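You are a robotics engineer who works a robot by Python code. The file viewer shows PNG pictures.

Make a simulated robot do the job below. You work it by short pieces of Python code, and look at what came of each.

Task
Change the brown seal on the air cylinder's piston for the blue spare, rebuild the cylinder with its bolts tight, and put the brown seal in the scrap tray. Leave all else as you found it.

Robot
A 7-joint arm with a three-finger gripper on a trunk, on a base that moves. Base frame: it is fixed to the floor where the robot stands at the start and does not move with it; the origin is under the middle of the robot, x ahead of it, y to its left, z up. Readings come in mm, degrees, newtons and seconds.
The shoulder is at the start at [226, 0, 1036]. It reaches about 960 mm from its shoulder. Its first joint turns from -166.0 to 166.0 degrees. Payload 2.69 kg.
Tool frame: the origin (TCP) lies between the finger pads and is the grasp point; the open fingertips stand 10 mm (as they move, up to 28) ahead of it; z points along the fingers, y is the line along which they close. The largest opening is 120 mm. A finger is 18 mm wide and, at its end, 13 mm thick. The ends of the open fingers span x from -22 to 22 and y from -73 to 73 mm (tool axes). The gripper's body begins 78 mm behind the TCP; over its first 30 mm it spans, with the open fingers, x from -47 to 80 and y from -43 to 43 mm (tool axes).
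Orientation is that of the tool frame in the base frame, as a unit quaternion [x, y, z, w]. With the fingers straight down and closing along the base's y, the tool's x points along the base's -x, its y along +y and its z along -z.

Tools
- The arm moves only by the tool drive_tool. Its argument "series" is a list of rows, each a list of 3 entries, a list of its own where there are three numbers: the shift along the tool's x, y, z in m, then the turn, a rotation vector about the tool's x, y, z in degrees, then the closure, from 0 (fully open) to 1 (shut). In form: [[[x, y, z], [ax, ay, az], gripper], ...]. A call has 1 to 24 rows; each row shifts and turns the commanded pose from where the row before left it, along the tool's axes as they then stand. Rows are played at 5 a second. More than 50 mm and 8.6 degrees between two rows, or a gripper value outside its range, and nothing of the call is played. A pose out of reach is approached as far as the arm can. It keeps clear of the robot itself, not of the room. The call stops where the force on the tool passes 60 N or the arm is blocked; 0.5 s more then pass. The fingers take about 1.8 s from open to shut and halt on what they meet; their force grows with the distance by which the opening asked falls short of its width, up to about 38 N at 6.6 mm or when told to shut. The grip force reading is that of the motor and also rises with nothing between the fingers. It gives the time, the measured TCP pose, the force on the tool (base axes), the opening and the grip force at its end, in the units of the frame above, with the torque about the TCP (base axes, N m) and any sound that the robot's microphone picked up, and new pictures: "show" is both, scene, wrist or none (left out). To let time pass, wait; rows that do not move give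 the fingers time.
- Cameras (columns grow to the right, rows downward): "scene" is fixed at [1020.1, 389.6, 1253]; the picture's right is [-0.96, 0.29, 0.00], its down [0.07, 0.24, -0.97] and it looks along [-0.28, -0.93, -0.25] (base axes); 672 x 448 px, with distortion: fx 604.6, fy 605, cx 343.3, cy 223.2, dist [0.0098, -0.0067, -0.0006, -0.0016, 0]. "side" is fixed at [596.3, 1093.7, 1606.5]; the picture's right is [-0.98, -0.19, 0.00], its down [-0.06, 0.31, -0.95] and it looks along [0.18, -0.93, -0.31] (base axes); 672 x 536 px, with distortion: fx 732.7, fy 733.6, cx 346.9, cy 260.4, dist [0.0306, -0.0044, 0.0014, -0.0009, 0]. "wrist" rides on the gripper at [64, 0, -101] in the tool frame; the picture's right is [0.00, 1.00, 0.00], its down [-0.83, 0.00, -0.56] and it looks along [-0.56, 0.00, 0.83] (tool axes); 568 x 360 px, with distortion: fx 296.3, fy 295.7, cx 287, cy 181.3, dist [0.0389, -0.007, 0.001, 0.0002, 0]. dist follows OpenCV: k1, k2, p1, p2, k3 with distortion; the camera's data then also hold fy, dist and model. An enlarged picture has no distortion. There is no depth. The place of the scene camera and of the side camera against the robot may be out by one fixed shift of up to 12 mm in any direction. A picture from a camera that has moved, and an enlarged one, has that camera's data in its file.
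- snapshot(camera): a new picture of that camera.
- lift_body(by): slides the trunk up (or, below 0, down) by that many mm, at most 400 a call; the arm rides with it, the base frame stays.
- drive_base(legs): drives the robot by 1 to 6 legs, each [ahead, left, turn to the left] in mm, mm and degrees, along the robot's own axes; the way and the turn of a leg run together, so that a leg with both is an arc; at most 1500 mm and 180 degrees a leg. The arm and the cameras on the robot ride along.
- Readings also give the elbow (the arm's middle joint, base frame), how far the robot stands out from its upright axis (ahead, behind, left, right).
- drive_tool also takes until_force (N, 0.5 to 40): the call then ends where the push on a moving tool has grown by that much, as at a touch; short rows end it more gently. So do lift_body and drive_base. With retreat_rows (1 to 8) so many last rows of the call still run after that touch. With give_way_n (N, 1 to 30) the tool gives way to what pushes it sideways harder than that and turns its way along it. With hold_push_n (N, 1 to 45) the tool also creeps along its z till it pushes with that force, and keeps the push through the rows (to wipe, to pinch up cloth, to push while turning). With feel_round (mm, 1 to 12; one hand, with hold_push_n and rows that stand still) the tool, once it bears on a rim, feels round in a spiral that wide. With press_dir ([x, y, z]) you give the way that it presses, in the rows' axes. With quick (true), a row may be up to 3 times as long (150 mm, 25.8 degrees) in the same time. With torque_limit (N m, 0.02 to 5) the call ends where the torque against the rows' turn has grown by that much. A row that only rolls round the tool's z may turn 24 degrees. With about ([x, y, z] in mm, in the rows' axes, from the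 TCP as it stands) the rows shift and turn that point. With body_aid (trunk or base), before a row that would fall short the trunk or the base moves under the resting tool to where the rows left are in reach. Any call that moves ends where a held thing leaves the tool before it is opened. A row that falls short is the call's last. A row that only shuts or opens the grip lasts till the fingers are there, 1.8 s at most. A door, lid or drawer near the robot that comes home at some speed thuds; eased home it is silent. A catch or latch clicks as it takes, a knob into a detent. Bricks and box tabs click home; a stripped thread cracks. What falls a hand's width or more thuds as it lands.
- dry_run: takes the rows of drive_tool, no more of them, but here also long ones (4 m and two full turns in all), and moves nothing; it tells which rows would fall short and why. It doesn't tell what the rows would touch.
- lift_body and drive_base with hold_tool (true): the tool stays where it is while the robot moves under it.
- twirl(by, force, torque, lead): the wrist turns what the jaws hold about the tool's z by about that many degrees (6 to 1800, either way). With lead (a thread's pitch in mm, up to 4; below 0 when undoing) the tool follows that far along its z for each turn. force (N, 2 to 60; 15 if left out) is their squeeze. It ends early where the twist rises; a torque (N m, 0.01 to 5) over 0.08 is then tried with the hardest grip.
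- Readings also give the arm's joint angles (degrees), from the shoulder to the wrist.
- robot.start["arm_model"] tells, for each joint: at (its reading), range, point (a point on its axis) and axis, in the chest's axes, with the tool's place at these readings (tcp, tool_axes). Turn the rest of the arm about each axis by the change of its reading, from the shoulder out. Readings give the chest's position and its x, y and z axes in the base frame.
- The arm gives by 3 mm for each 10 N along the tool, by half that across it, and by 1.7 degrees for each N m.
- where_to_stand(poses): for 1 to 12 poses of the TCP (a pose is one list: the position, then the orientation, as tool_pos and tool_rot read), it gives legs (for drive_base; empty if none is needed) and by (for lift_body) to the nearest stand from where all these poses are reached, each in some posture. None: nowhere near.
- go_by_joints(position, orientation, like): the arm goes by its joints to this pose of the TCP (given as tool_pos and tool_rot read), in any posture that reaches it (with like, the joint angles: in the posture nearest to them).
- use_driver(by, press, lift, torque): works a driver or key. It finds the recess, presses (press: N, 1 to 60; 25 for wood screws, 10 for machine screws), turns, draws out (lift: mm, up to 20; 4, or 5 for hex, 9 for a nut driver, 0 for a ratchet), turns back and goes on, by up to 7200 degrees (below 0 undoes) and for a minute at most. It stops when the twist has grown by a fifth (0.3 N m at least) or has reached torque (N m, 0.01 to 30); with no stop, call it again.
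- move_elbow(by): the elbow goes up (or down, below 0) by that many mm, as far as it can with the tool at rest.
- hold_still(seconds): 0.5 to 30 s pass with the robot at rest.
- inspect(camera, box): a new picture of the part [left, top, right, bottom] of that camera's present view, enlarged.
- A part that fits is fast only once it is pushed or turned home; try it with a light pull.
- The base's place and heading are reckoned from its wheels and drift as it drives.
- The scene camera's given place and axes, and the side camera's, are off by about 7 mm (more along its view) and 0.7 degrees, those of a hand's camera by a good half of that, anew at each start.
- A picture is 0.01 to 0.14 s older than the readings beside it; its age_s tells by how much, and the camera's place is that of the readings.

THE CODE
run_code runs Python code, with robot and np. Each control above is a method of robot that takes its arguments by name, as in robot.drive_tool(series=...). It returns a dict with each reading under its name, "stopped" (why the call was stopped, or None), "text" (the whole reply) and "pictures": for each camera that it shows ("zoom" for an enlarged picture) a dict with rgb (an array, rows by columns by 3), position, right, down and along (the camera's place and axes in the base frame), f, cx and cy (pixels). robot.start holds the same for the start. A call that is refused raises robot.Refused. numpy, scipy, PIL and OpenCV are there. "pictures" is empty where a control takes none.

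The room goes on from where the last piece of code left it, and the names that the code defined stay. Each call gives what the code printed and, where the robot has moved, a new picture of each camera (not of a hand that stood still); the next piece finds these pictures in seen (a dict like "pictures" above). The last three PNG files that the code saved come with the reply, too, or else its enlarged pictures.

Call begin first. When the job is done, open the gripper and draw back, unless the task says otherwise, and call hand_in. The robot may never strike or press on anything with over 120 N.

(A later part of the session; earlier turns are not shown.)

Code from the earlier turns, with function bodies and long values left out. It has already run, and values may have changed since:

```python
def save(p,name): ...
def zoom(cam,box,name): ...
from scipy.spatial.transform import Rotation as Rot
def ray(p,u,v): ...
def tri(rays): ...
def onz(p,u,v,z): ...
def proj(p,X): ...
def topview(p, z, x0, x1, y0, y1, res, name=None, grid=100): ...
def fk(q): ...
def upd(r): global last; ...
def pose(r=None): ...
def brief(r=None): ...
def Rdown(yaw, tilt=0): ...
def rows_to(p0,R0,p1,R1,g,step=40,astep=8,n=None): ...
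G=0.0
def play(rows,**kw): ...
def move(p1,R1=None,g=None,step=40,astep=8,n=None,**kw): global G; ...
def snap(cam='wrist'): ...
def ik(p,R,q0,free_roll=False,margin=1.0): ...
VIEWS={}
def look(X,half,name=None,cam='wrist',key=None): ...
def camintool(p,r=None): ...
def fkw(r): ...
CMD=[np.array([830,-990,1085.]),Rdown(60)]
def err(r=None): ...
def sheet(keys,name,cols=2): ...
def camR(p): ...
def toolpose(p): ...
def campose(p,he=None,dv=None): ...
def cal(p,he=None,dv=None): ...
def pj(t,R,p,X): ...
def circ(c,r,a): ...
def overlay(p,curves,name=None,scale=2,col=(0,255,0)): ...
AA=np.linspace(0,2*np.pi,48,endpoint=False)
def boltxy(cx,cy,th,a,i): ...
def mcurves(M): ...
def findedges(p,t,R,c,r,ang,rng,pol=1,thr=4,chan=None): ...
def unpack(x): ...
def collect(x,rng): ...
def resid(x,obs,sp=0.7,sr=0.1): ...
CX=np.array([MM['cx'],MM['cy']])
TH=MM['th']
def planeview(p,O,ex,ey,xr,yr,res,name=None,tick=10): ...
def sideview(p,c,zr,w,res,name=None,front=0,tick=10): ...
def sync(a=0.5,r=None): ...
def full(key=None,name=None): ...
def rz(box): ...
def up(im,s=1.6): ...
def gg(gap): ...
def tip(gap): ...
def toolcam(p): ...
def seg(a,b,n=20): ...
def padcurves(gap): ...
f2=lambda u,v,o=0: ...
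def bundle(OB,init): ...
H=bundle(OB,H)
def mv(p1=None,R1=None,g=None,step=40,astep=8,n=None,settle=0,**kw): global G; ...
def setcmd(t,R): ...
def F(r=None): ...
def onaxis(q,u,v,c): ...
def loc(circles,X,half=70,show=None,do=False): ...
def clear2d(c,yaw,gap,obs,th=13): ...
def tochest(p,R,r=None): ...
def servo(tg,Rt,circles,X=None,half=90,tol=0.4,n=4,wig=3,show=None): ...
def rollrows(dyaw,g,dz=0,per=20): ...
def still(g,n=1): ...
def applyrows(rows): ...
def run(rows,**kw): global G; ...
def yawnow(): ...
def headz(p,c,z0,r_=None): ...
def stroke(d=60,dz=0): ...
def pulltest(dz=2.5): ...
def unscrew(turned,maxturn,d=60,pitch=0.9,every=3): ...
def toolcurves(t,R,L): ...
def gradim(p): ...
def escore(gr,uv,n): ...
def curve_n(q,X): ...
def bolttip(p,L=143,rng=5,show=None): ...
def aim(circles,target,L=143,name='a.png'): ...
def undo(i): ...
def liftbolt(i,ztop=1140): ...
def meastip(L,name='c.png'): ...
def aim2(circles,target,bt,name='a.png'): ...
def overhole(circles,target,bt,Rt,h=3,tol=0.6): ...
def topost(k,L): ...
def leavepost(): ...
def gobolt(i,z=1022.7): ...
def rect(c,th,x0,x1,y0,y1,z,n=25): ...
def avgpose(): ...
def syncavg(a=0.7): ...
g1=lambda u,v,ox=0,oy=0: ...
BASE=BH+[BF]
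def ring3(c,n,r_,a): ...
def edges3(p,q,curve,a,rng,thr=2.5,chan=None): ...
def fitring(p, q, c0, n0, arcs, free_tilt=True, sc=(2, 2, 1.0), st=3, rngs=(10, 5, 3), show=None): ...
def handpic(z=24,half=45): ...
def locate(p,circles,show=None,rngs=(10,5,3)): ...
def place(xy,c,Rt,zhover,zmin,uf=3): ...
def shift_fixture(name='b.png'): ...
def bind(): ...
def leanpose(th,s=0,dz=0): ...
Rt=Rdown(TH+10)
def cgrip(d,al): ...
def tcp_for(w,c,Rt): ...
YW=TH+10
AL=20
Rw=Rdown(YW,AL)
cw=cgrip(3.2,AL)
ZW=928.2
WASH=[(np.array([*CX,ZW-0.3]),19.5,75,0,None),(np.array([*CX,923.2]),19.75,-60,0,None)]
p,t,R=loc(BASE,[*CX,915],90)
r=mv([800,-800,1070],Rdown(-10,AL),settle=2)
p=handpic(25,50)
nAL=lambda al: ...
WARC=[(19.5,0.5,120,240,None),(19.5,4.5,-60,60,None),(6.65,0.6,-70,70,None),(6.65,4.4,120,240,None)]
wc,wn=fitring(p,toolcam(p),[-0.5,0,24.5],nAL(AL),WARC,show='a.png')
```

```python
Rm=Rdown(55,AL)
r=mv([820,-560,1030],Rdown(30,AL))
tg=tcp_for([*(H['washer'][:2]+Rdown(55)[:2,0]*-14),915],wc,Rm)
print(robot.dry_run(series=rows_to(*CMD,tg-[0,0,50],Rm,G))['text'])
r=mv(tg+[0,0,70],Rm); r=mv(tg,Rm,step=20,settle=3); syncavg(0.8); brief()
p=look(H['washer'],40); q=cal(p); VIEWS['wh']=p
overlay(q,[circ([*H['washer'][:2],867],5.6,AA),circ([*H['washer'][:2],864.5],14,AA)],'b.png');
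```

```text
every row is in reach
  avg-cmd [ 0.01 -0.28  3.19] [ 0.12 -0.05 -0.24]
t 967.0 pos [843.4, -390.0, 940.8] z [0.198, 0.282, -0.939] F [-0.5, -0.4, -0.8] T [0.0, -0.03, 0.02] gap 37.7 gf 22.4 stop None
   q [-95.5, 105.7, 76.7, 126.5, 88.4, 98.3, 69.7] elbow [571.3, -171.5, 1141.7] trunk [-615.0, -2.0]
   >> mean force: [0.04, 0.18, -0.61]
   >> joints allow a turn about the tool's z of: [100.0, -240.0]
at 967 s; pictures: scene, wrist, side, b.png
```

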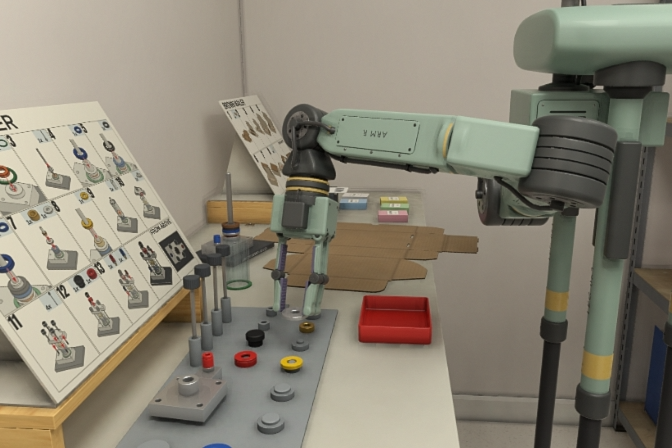

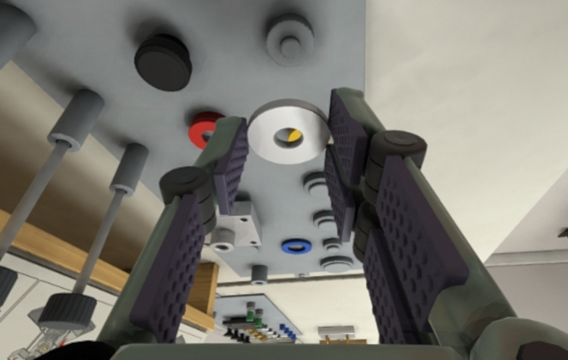

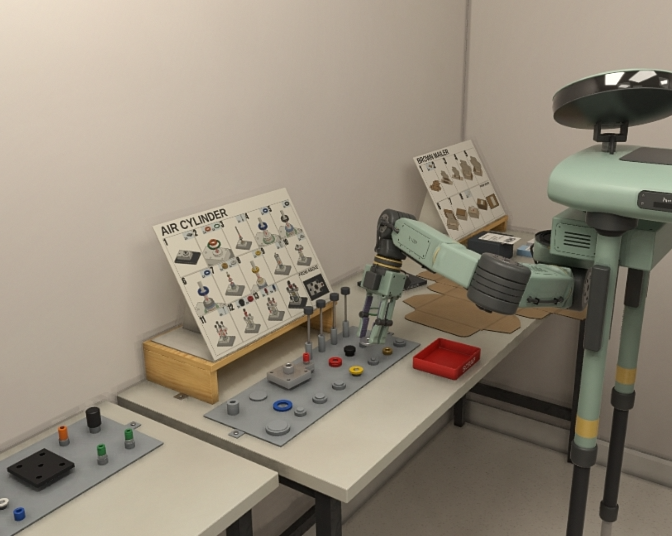

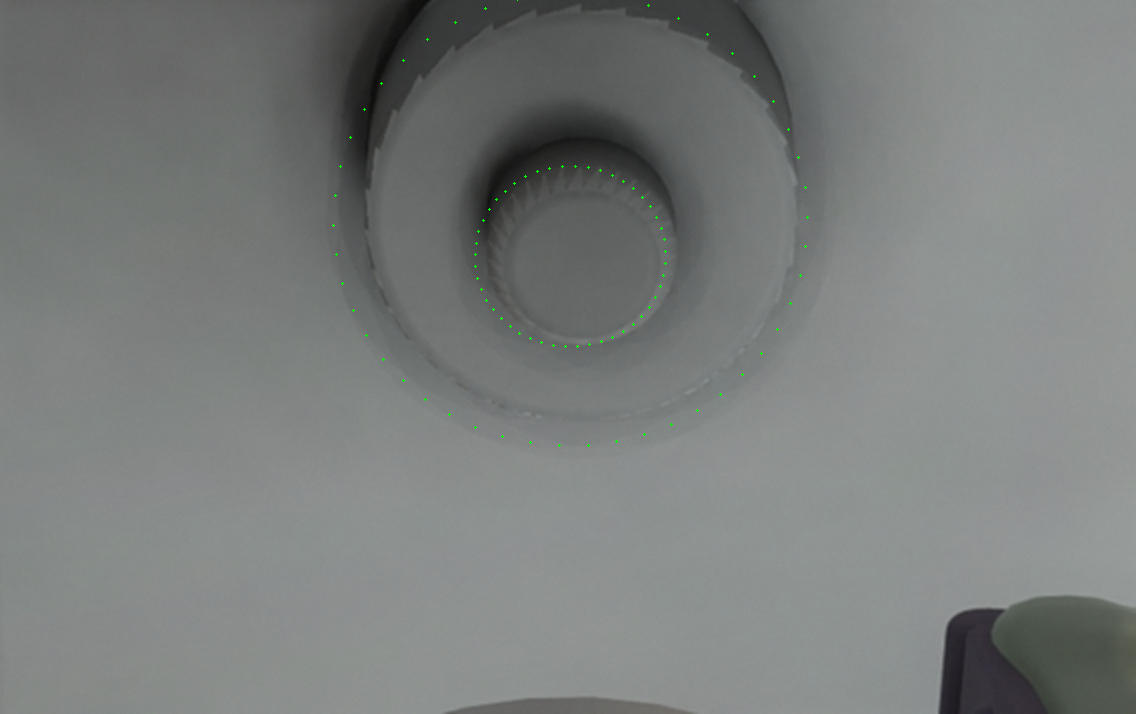

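```python
hw=onz(q,*f2(582,262),867.5); print(hw-H['washer'])
H['washer']=H['washer']+0.7*(hw-H['washer'])*[1,1,0]
r,w=place(H['washer'],wc,Rm,901,886)
p=handpic(25,50); save(p,'a.png'); look(H['washer'],35,'c.png',cam='scene');
```

```text
[-0.63  0.33  1.59]
  avg-cmd [-0.8   0.17  0.08] [ 0.14 -0.07 -0.25]
  STOP: stopped in row 9: the force on the tool changed by as much as was asked; the commanded pose now lies on the row's line, as far along as the tool got
  stop; ring top centre [ 838.74 -393.09  869.72] F [-1.3 -0.1  0.1]
at 971 s; pictures: scene, wrist, side, a.png, c.png
```

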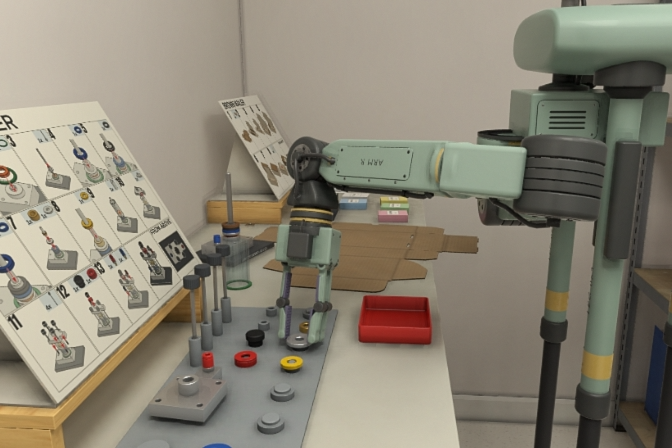

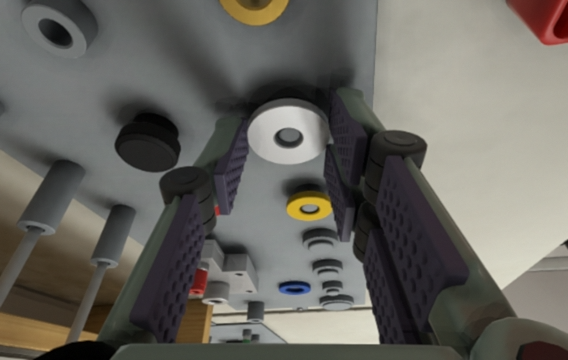

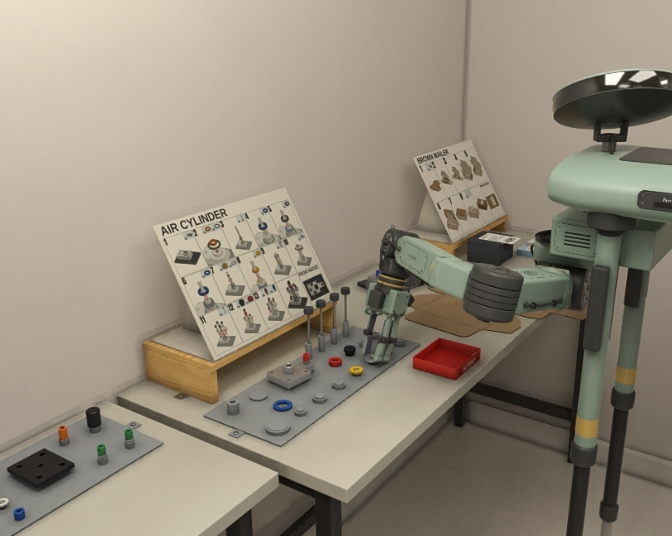

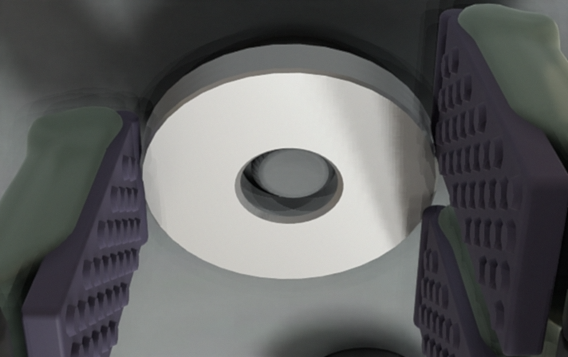

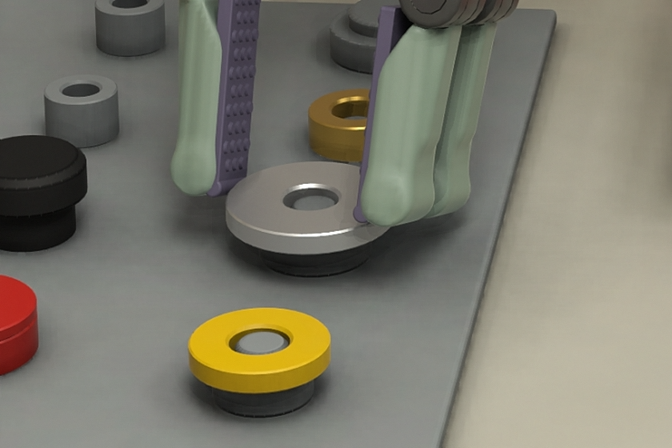

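```python
W_PLACE=avgpose()
r=mv(g=gg(52),settle=2)
r=mv(CMD[0]+[0,0,35],step=12,settle=2); syncavg(0.8); look(H['washer'],50,'b.png',key='washer_placed')
r=mv(CMD[0]+[0,0,70]); r=mv([815,-560,1040],Rdown(20,AL)); 
AS=23; Rs=Rdown(YW,AS); cs=cgrip(3.9,AS); ZS=923.2
r=mv([790,-780,1080],Rdown(-25,AS))
r=mv(tcp_for([*CX,1058],cs,Rs),Rs,settle=3)
p,t,R=loc(BASE,[*CX,940],100,do=True)
r=mv(tcp_for([*CX,ZS+35],cs,Rs),Rs,step=12,settle=2)
p,t,R=loc(BASE,[*CX,915],100,do=True)
r=mv(tcp_for([*CX,ZS+8],cs,Rs),Rs,step=4,until_force=3,settle=2)
p,t,R=loc(BASE,[*CX,915],100,do=True)
r=mv(tcp_for([*CX,ZS],cs,Rs),Rs,step=2,until_force=3,settle=2); brief()
p,t,R=loc(BASE,[*CX,915],90)
print('ring top in tool',R.T@(np.array([*CX,ZS])-t),cs)
SARC=[(19.75,0.3,120,165,None),(19.75,0.3,195,240,None),(19.75,5.8,-60,60,None),(19.75,0.3,-60,60,None)]
p=handpic(25,55); sc_,sn_=fitring(p,toolcam(p),R.T@(np.array([*CX,ZS])-t),nAL(AS),SARC,free_tilt=False,show='a.png')
```

```text
avg-cmd [-0.1   0.36  2.97] [ 0.1  -0.01  0.13]
  true [ 861.23 -907.8  1079.44] true-cmd [ 1.84  1.55 -0.64] [ 0.04 -0.   -0.11] rms 0.3
  true [ 858.67 -911.43  981.98] true-cmd [-0.73 -2.08  1.7 ] [ 0.02  0.01 -0.14] rms 0.44
  true [ 859.88 -908.73  952.67] true-cmd [ 0.48  0.62 -0.61] [0.05 0.16 0.35] rms 0.4
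t 985.2 pos [858.1, -909.5, 944.8] z [0.332, -0.202, -0.921] F [0.0, -0.2, -0.2] T [0.02, 0.02, -0.01] gap 51.1 gf 0.1 stop None
   q [-27.7, 104.2, 84.3, 97.8, 95.8, 83.6, 115.6] elbow [778.3, -500.9, 1130.0] trunk [-615.0, -2.0]
   >> mean force: [0.53, -0.34, -0.25]
   >> joints allow a turn about the tool's z of: [50.0, -300.0]
  true [ 859.07 -909.51  944.86] true-cmd [-0.33 -0.17 -0.42] [ 0.11  0.07 -0.02] rms 0.41
ring top in tool [-1.15  0.29 24.  ] [-0.76  0.   24.31]
  ring c [-2.15  0.79 26.08] tilt [0. 0.] rms 0.37
at 985 s; pictures: scene, wrist, side, b.png, a.png
```

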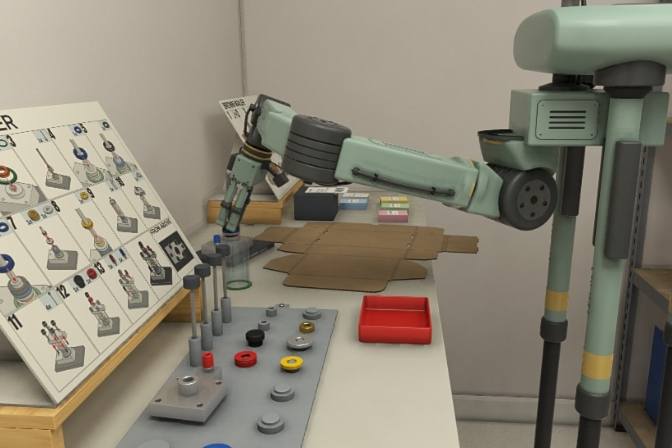

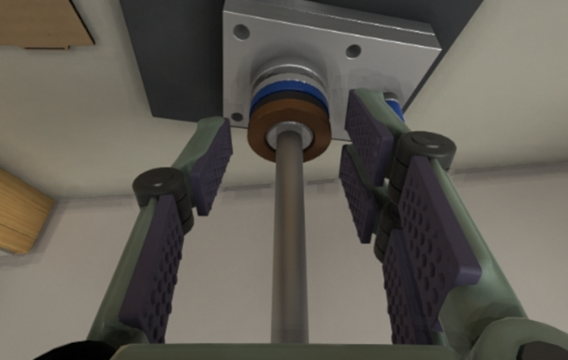

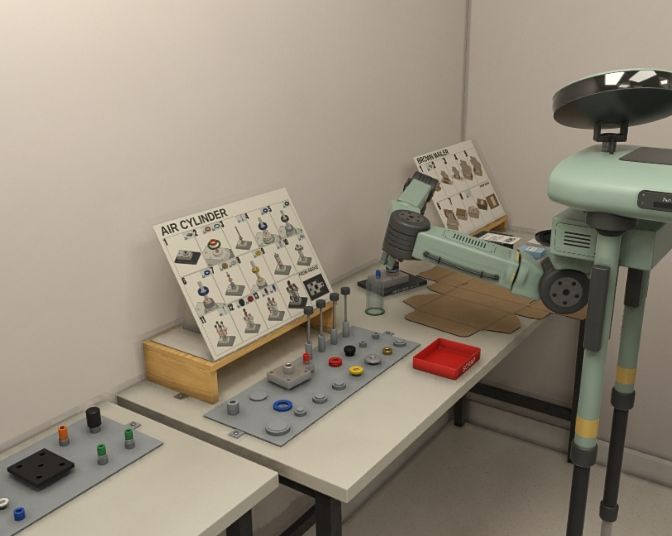

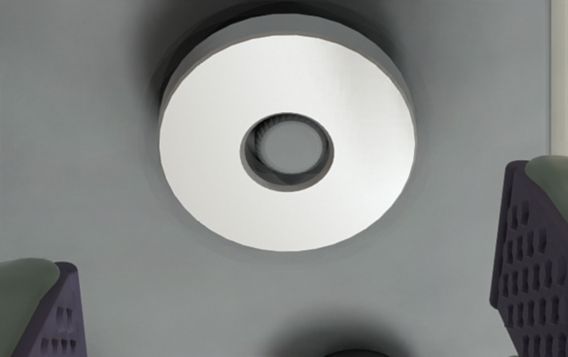

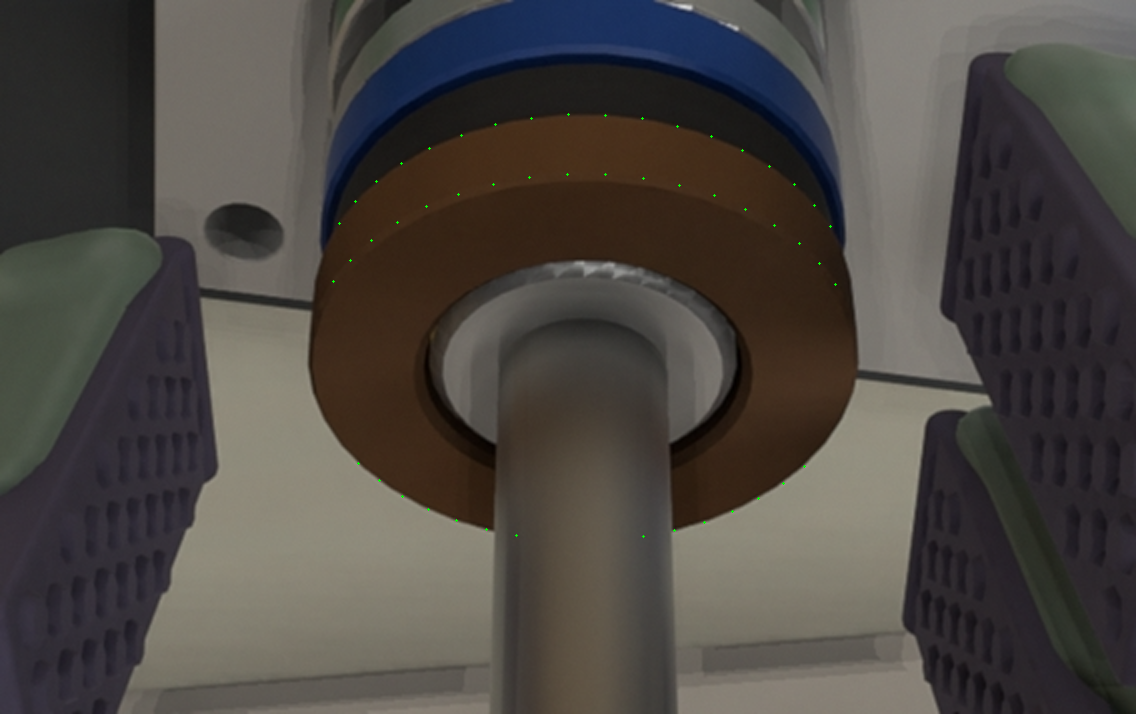

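```python
SARC=[(19.5,0.0,120,160,None),(19.5,0.0,200,240,None),(19.5,6,-60,60,None),(19.5,0.0,-60,60,None)]
sc_,sn_=fitring(p,toolcam(p),R.T@(np.array([*CX,ZS])-t),nAL(AS),SARC,free_tilt=False)
S_T=(t,R)
r=mv(g=gg(33.5),settle=4); brief()
for dz in (2,2,4,6):
    r=mv(CMD[0]+[0,0,dz],settle=3); print(r['tool_pos'],F(),r['finger_gap'])
    if F()[2]<-1.0: break
zoom('scene',[212,204,252,244],'b.png'); p=handpic(30,60); save(p,'a.png')
```

```text
ring c [-2.07  0.77 25.99] tilt [0. 0.] rms 0.45
t 986.8 pos [859.0, -908.5, 946.3] z [0.333, -0.205, -0.921] F [-0.7, 0.1, 0.3] T [-0.04, -0.05, 0.01] gap 38.2 gf 17.9 stop None
   q [-27.7, 104.3, 84.2, 97.8, 95.8, 83.6, 115.6] elbow [778.6, -500.7, 1128.4] trunk [-615.0, -2.0]
   >> mean force: [0.16, -0.17, 0.28]
   >> joints allow a turn about the tool's z of: [50.0, -300.0]
[858.1, -910.3, 948.0] [ 0.61  0.05 -0.01] 38.2
[858.3, -909.2, 949.4] [ 0.04 -0.18  0.06] 38.2
[858.3, -909.1, 954.7] [0.21 0.18 0.12] 38.2
[858.5, -909.7, 958.9] [ 0.1  -0.19 -0.17] 38.2
at 990 s; pictures: scene, wrist, side, b.png, a.png
```

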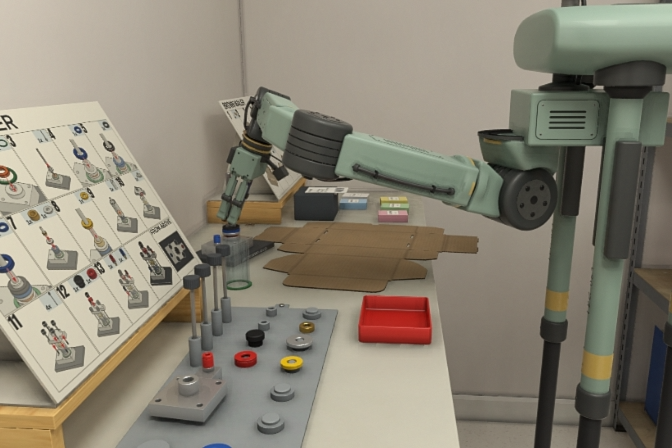

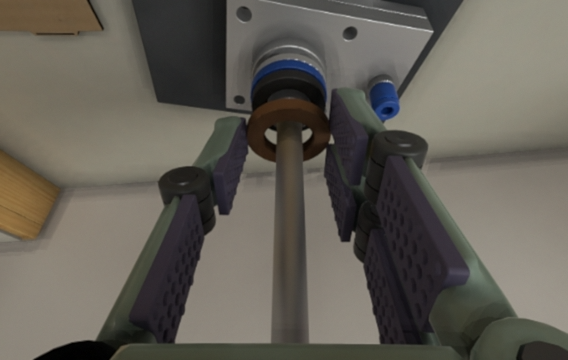

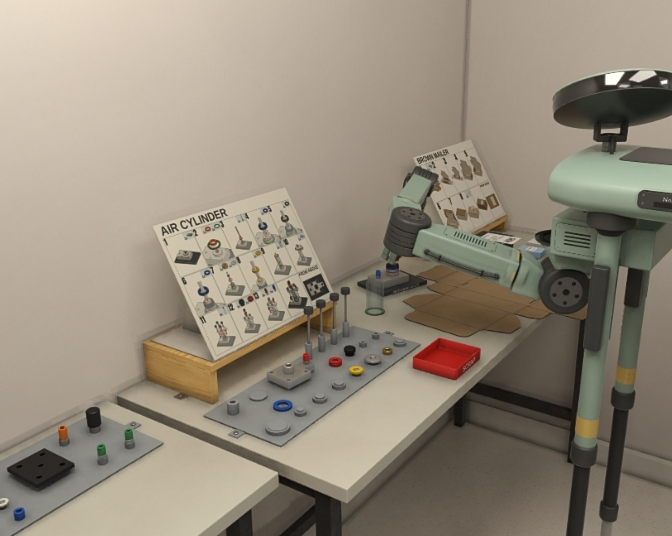

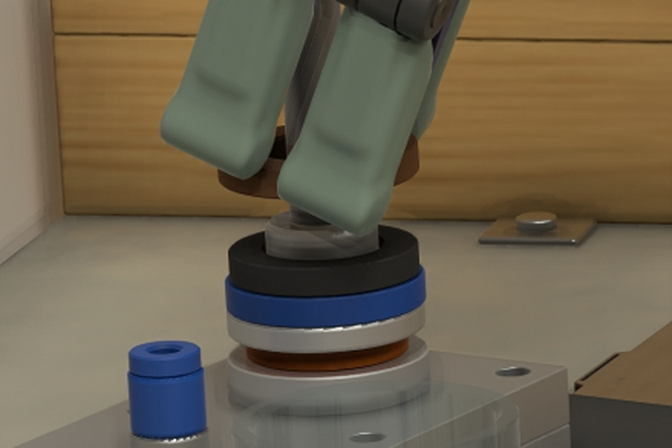

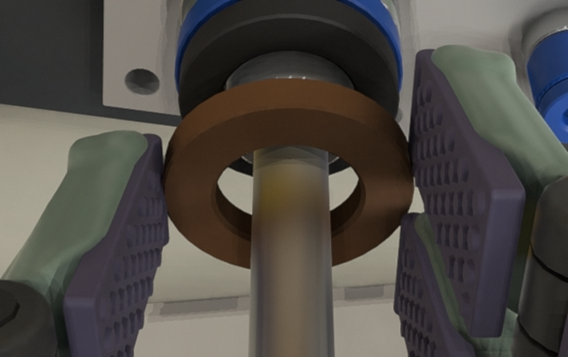

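```python
r=mv(g=gg(32.5),settle=2)
r=mv([*CMD[0][:2],1080],step=4,until_force=2.5); print(r['tool_pos'],F(),r['finger_gap'])
assert not r['stopped']
zoom('side',[365,205,420,300],'c.png')
r=mv([800,-800,1070],Rdown(-10,AS),settle=2)
p=handpic(25,50); VIEWS['hs']=p
SARC=[(19.6,0.0,120,240,None),(19.6,6,-60,60,None),(11.6,0.7,-70,70,None),(11.6,5.3,120,240,None)]
sc_,sn_=fitring(p,toolcam(p),[-1.2,0,24.8],nAL(AS),SARC,show='a.png')
H['seal2']=onz(cal(VIEWS['m1z']),*f2(0,0),867.5)*0+onz(cal(VIEWS['m1z']),(275+.5)/1.3-.5,(62+.5)/1.3-.5,867.5); print(H['seal2'])
Rm=Rdown(55,AS)
r=mv([800,-600,1030],Rdown(30,AS))
tg=tcp_for([*(H['seal2'][:2]+Rdown(55)[:2,0]*-8),925],sc_,Rm)
print(robot.dry_run(series=rows_to(*CMD,tg-[0,0,55],Rm,G))['text'])
r=mv(tg+[0,0,60],Rm); r=mv(tg,Rm,step=20,settle=3); syncavg(0.8); brief()
p=look(H['seal2'],45); q=cal(p); VIEWS['sh']=p
overlay(q,[circ([*H['seal2'][:2],867.5],10.5,AA)],'b.png');
```

```text
[858.0, -907.6, 1080.9] [0.  0.4 0.1] 38.2
  ring c [-2.03  0.41 26.53] tilt [1.28 0.85] rms 0.24
[ 792.2 -502.2  867.5]
every row is in reach
  avg-cmd [-1.11 -0.3  -0.12] [-0.16 -0.25 -0.16]
t 1003.8 pos [789.9, -506.1, 949.5] z [0.23, 0.318, -0.92] F [-0.5, 0.3, -0.6] T [0.0, 0.03, 0.02] gap 38.2 gf 22.6 stop None
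   q [-79.7, 109.1, 73.6, 134.7, 81.4, 104.0, 45.3] elbow [649.8, -231.6, 1165.3] trunk [-615.0, -2.0]
   >> mean force: [0.29, 0.09, -0.23]
   >> joints allow a turn about the tool's z of: [120.0, -70.0]
at 1004 s; pictures: scene, wrist, side, c.png, a.png, b.png
```

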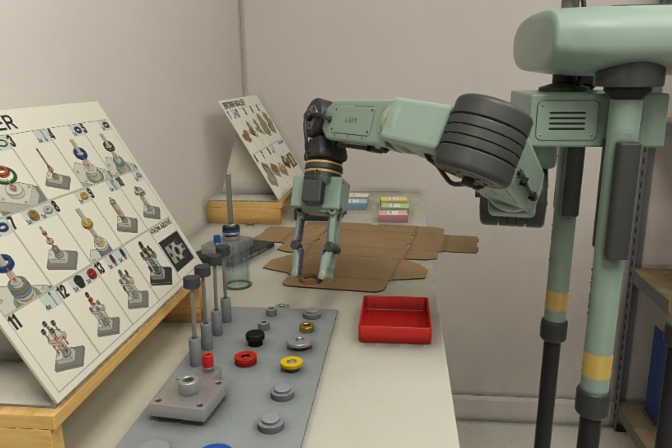

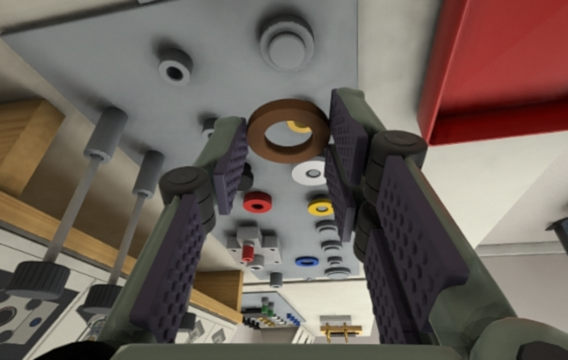

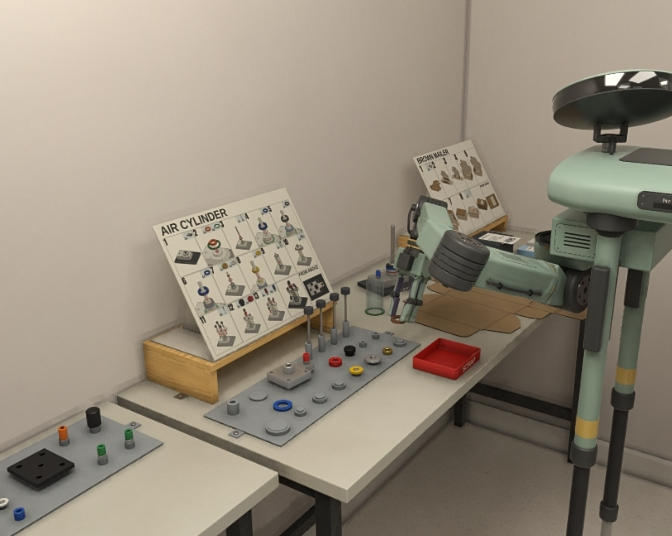

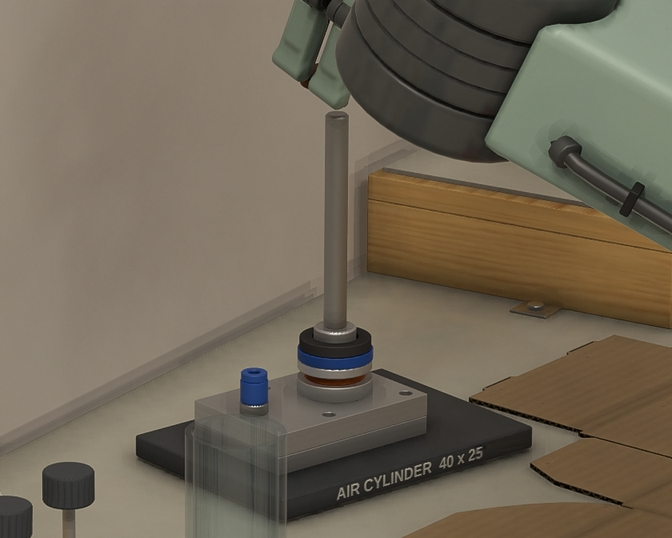

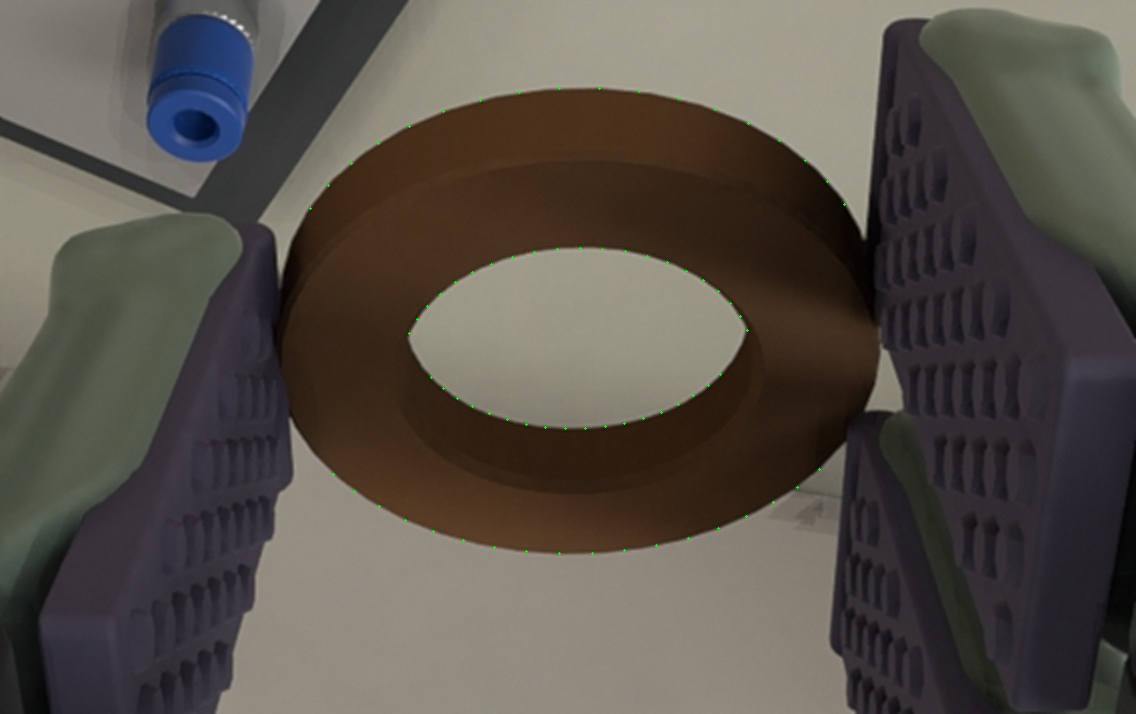

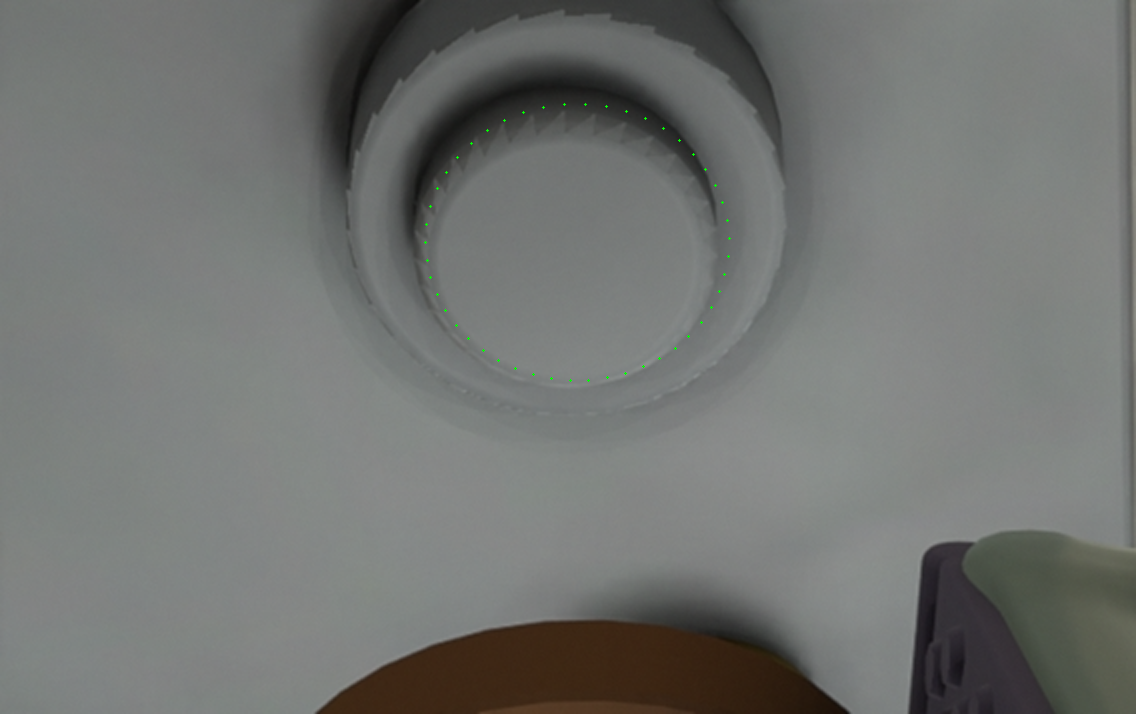

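```python
hs=onz(q,*f2(567,259),867.8); print(hs-H['seal2'])
H['seal2']=H['seal2']+0.8*(hs-H['seal2'])*[1,1,0]
r,w=place(H['seal2'],[-1.5,0.4,25.4],Rm,902,886)
p=handpic(25,50); save(p,'a.png'); look(H['seal2'],35,'c.png',cam='scene');
```

```text
[0.87 0.07 0.3 ]
  avg-cmd [-0.59 -0.13  0.07] [-0.23 -0.26 -0.09]
  STOP: stopped in row 8: the force on the tool changed by as much as was asked; the commanded pose now lies on the row's line, as far along as the tool got
  stop; ring top centre [ 791.28 -502.58  869.98] F [-0.1 -0.5  0.8]
at 1008 s; pictures: scene, wrist, side, a.png, c.png
```

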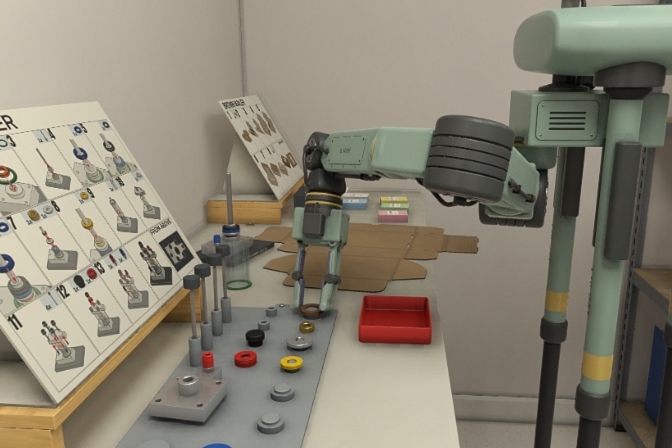

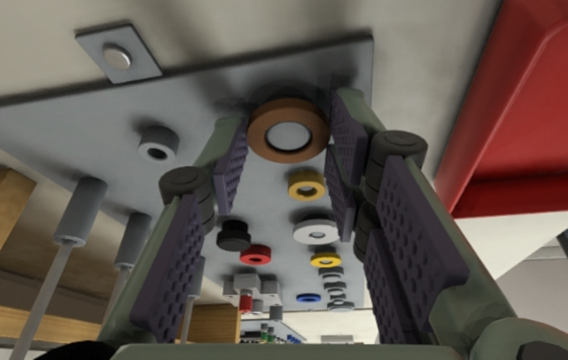

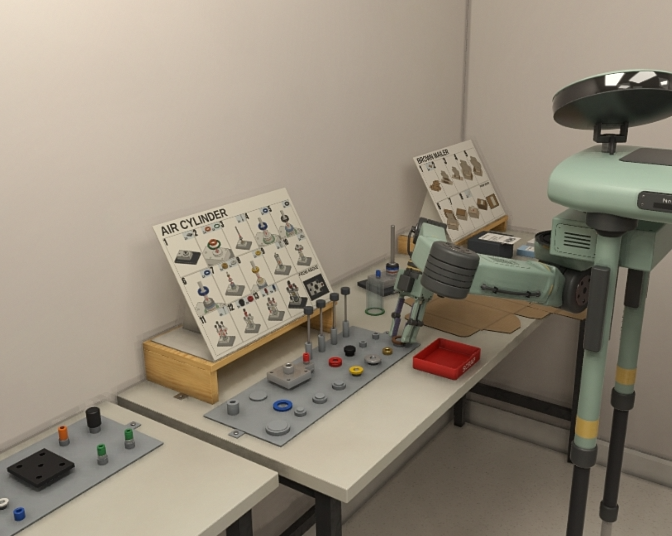

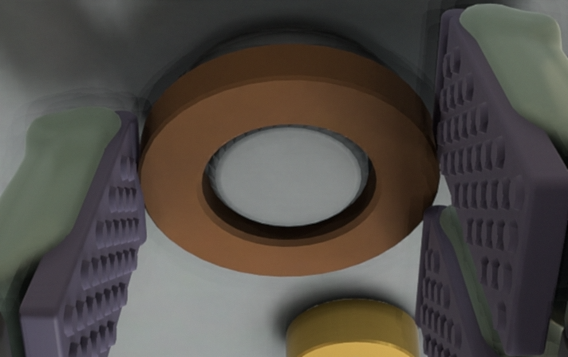

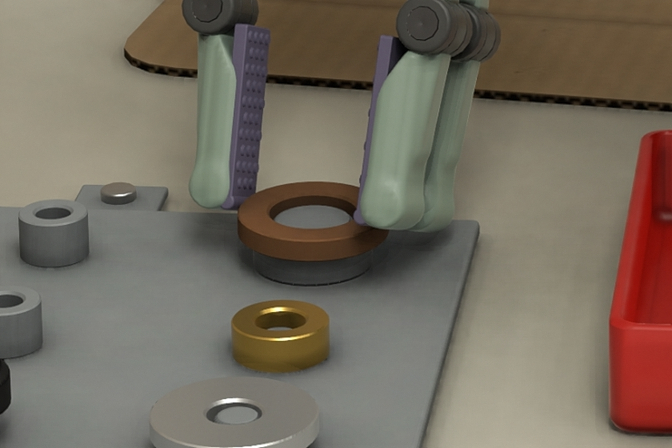

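```python
r=mv(g=gg(52),settle=2)
r=mv(CMD[0]+[0,0,35],step=12,settle=2); syncavg(0.8); look(H['seal2'],50,key='brown_placed')
r=mv(CMD[0]+[0,0,60]); r=mv([880,-300,1020],Rdown(90,0))
Rb=Rdown(155.5)
r=mv([960,-190,990],Rb)
r=mv([*H['blue'][:2],935],Rb,step=20,settle=3); syncavg(0.8); brief()
p=look(H['blue'],50); q=cal(p); VIEWS['blue1']=p
def worldring(p,w0,arcs,show=None,sz=0.5):
    t,R=toolpose(p); c,n=fitring(p,toolcam(p),R.T@(np.array(w0)-t),R.T@[0,0,-1.],arcs,free_tilt=False,sc=(3,3,sz),show=show)
    return t+R@c
SARC=[(19.4,0.0,120,240,None),(19.4,6,-60,60,None),(11.5,0.7,-70,70,None),(11.5,5.3,120,240,None)]
wb=worldring(p,[*H['blue'][:2],861.0],SARC,'a.png'); print(wb,wb-H['blue'])
```

```text
avg-cmd [-0.47  0.66  1.12] [-0.13  0.19 -0.15]
  avg-cmd [-2.63  0.08  2.28] [0.31 0.15 0.14]
t 1017.3 pos [984.8, -165.1, 937.3] z [-0.003, 0.005, -1.0] F [-0.2, 0.6, 0.6] T [0.0, 0.01, 0.0] gap 51.8 gf 0.0 stop None
   q [-85.6, 104.2, 90.5, 61.3, 77.5, 96.6, 24.0] elbow [627.1, -199.1, 1127.3] trunk [-614.0, -1.0]
   >> mean force: [0.02, -0.31, -0.27]
   >> joints allow a turn about the tool's z of: [140.0, -190.0]
  ring c [ 1.73 -1.25 75.72] tilt [0. 0.] rms 0.36
[ 985.45 -164.89  861.56] [-0.74  0.92  0.27]
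at 1017 s; pictures: scene, wrist, side, a.png
```

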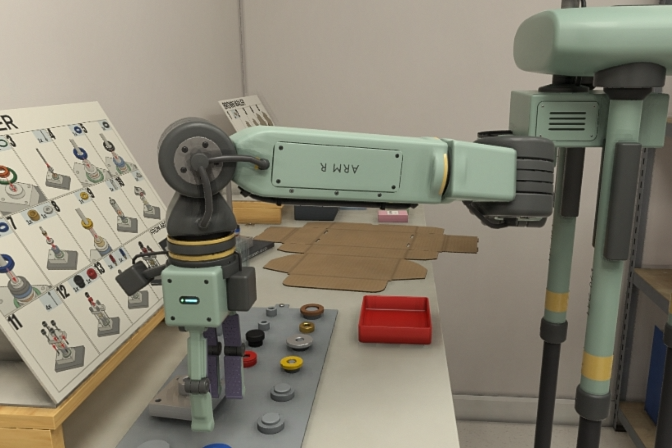

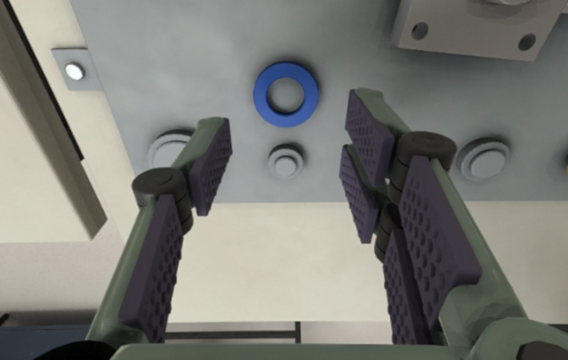

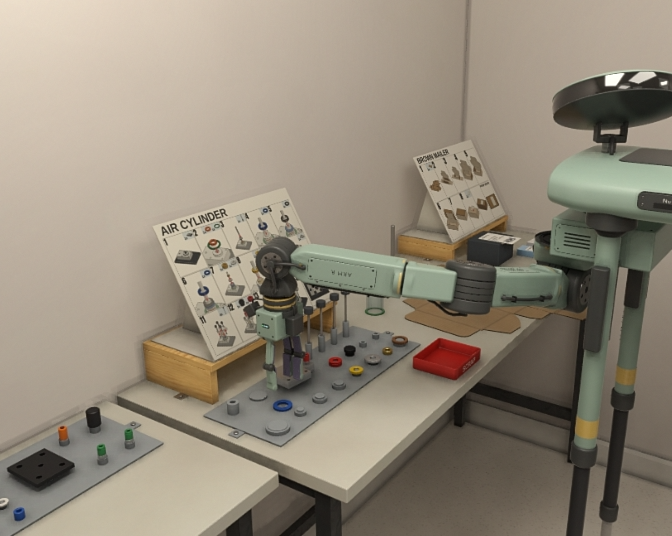

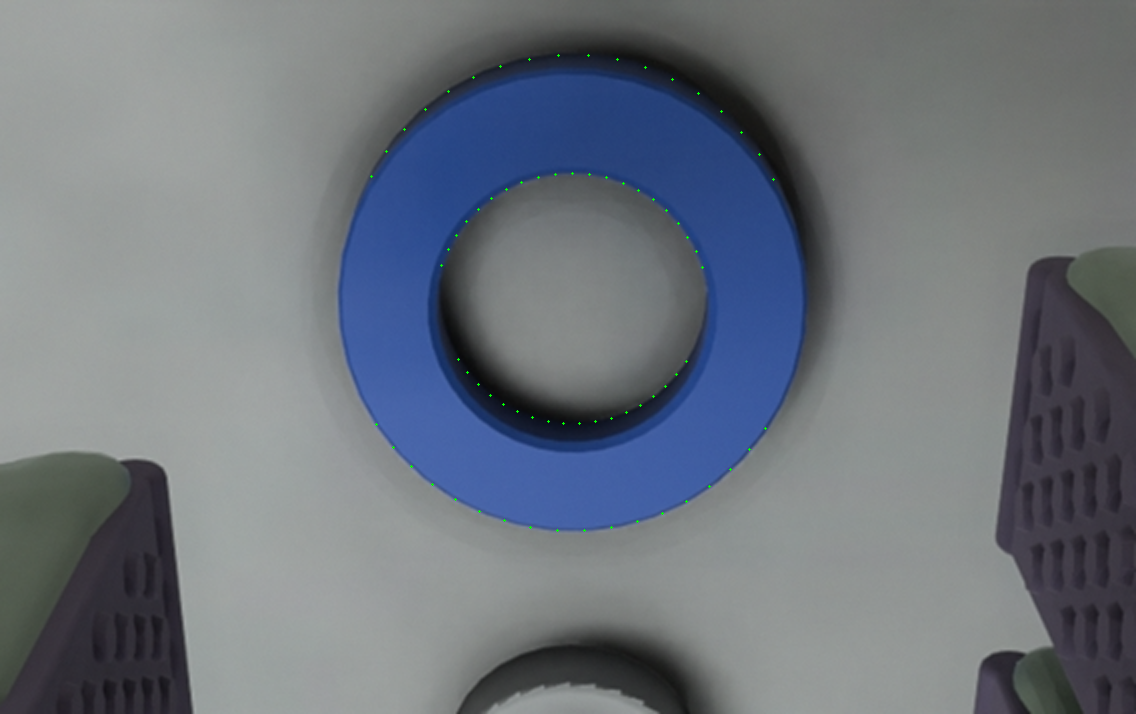

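```python
def ringservo(w0,c,Rt,arcs,hs=(12,0),tol=0.5,show='a.png',half=55):
    # bring ring (world guess w0) to tool point c; relative, by the wrist picture
    w=np.array(w0,float)
    for h in hs:
        for k in range(3):
            r=mv(tcp_for(w+[0,0,h],c,Rt),Rt,step=4 if h==0 else 10,settle=3,until_force=4)
            if r['stopped']: return None
            p=look(w,half); t,R=toolpose(p)
            cc,n=fitring(p,toolcam(p),R.T@(w-t),R.T@[0,0,-1.],arcs,free_tilt=False,sc=(2,2,0.3),show=show)
            e=R@(cc-np.array(c))+[0,0,h]; print('   h',h,'ring minus wanted',e)
            if h==0 and np.hypot(*e[:2])<tol and abs(e[2])<0.7: return cc
            setcmd(w-R@cc,Rot.from_matrix([R,CMD[1]]).mean().as_matrix())
            if h: break
            if k<2: mv(tcp_for(w+[0,0,3],c,Rt),Rt)
    return cc
H['blue']=np.r_[(wb[:2]+H['blue'][:2])/2,861.2]
cc=ringservo(H['blue'],[0,0,23.4],Rb,SARC); brief()
assert cc is not None
r=mv(g=gg(32.5),settle=4); brief()
r=mv(CMD[0]+[0,0,25],step=5,settle=3); print(F())
p=handpic(24,50); bc_,bn_=fitring(p,toolcam(p),[0,0,23.4],[0,0,1],SARC,show='b.png')
```

```text
ring c [ 0.02 -0.78 34.05] tilt [0. 0.] rms 0.31
   h 12 ring minus wanted [0.4  0.73 1.35]
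  ring c [-0.09  0.34 24.56] tilt [0. 0.] rms 0.33
   h 0 ring minus wanted [-0.22 -0.28 -1.16]
  ring c [-0.05  0.37 23.05] tilt [0. 0.] rms 0.32
   h 0 ring minus wanted [-0.19 -0.31  0.35]
t 1022.7 pos [986.1, -163.6, 884.2] z [0.001, -0.004, -1.0] F [-0.2, 0.3, 0.5] T [-0.02, -0.02, -0.02] gap 51.8 gf 0.1 stop None
   q [-86.6, 100.2, 92.5, 63.6, 79.4, 92.2, 23.1] elbow [623.8, -190.8, 1098.7] trunk [-614.0, -1.0]
   >> mean force: [0.05, 0.16, 0.03]
   >> joints allow a turn about the tool's z of: [150.0, -200.0]
t 1024.5 pos [986.4, -163.8, 884.3] z [-0.006, -0.001, -1.0] F [0.8, 0.0, 0.0] T [-0.01, -0.01, -0.03] gap 37.8 gf 22.2 stop None
   q [-86.1, 100.3, 92.7, 63.1, 79.4, 92.7, 23.3] elbow [630.2, -189.0, 1098.1] trunk [-614.0, -1.0]
   >> mean force: [0.02, 0.15, 0.22]
   >> joints allow a turn about the tool's z of: [150.0, -200.0]
[-0.2   0.18  0.21]
  ring c [ 0.32 -0.2  21.93] tilt [0.71 1.27] rms 0.27
at 1026 s; pictures: scene, wrist, side, a.png, b.png
```

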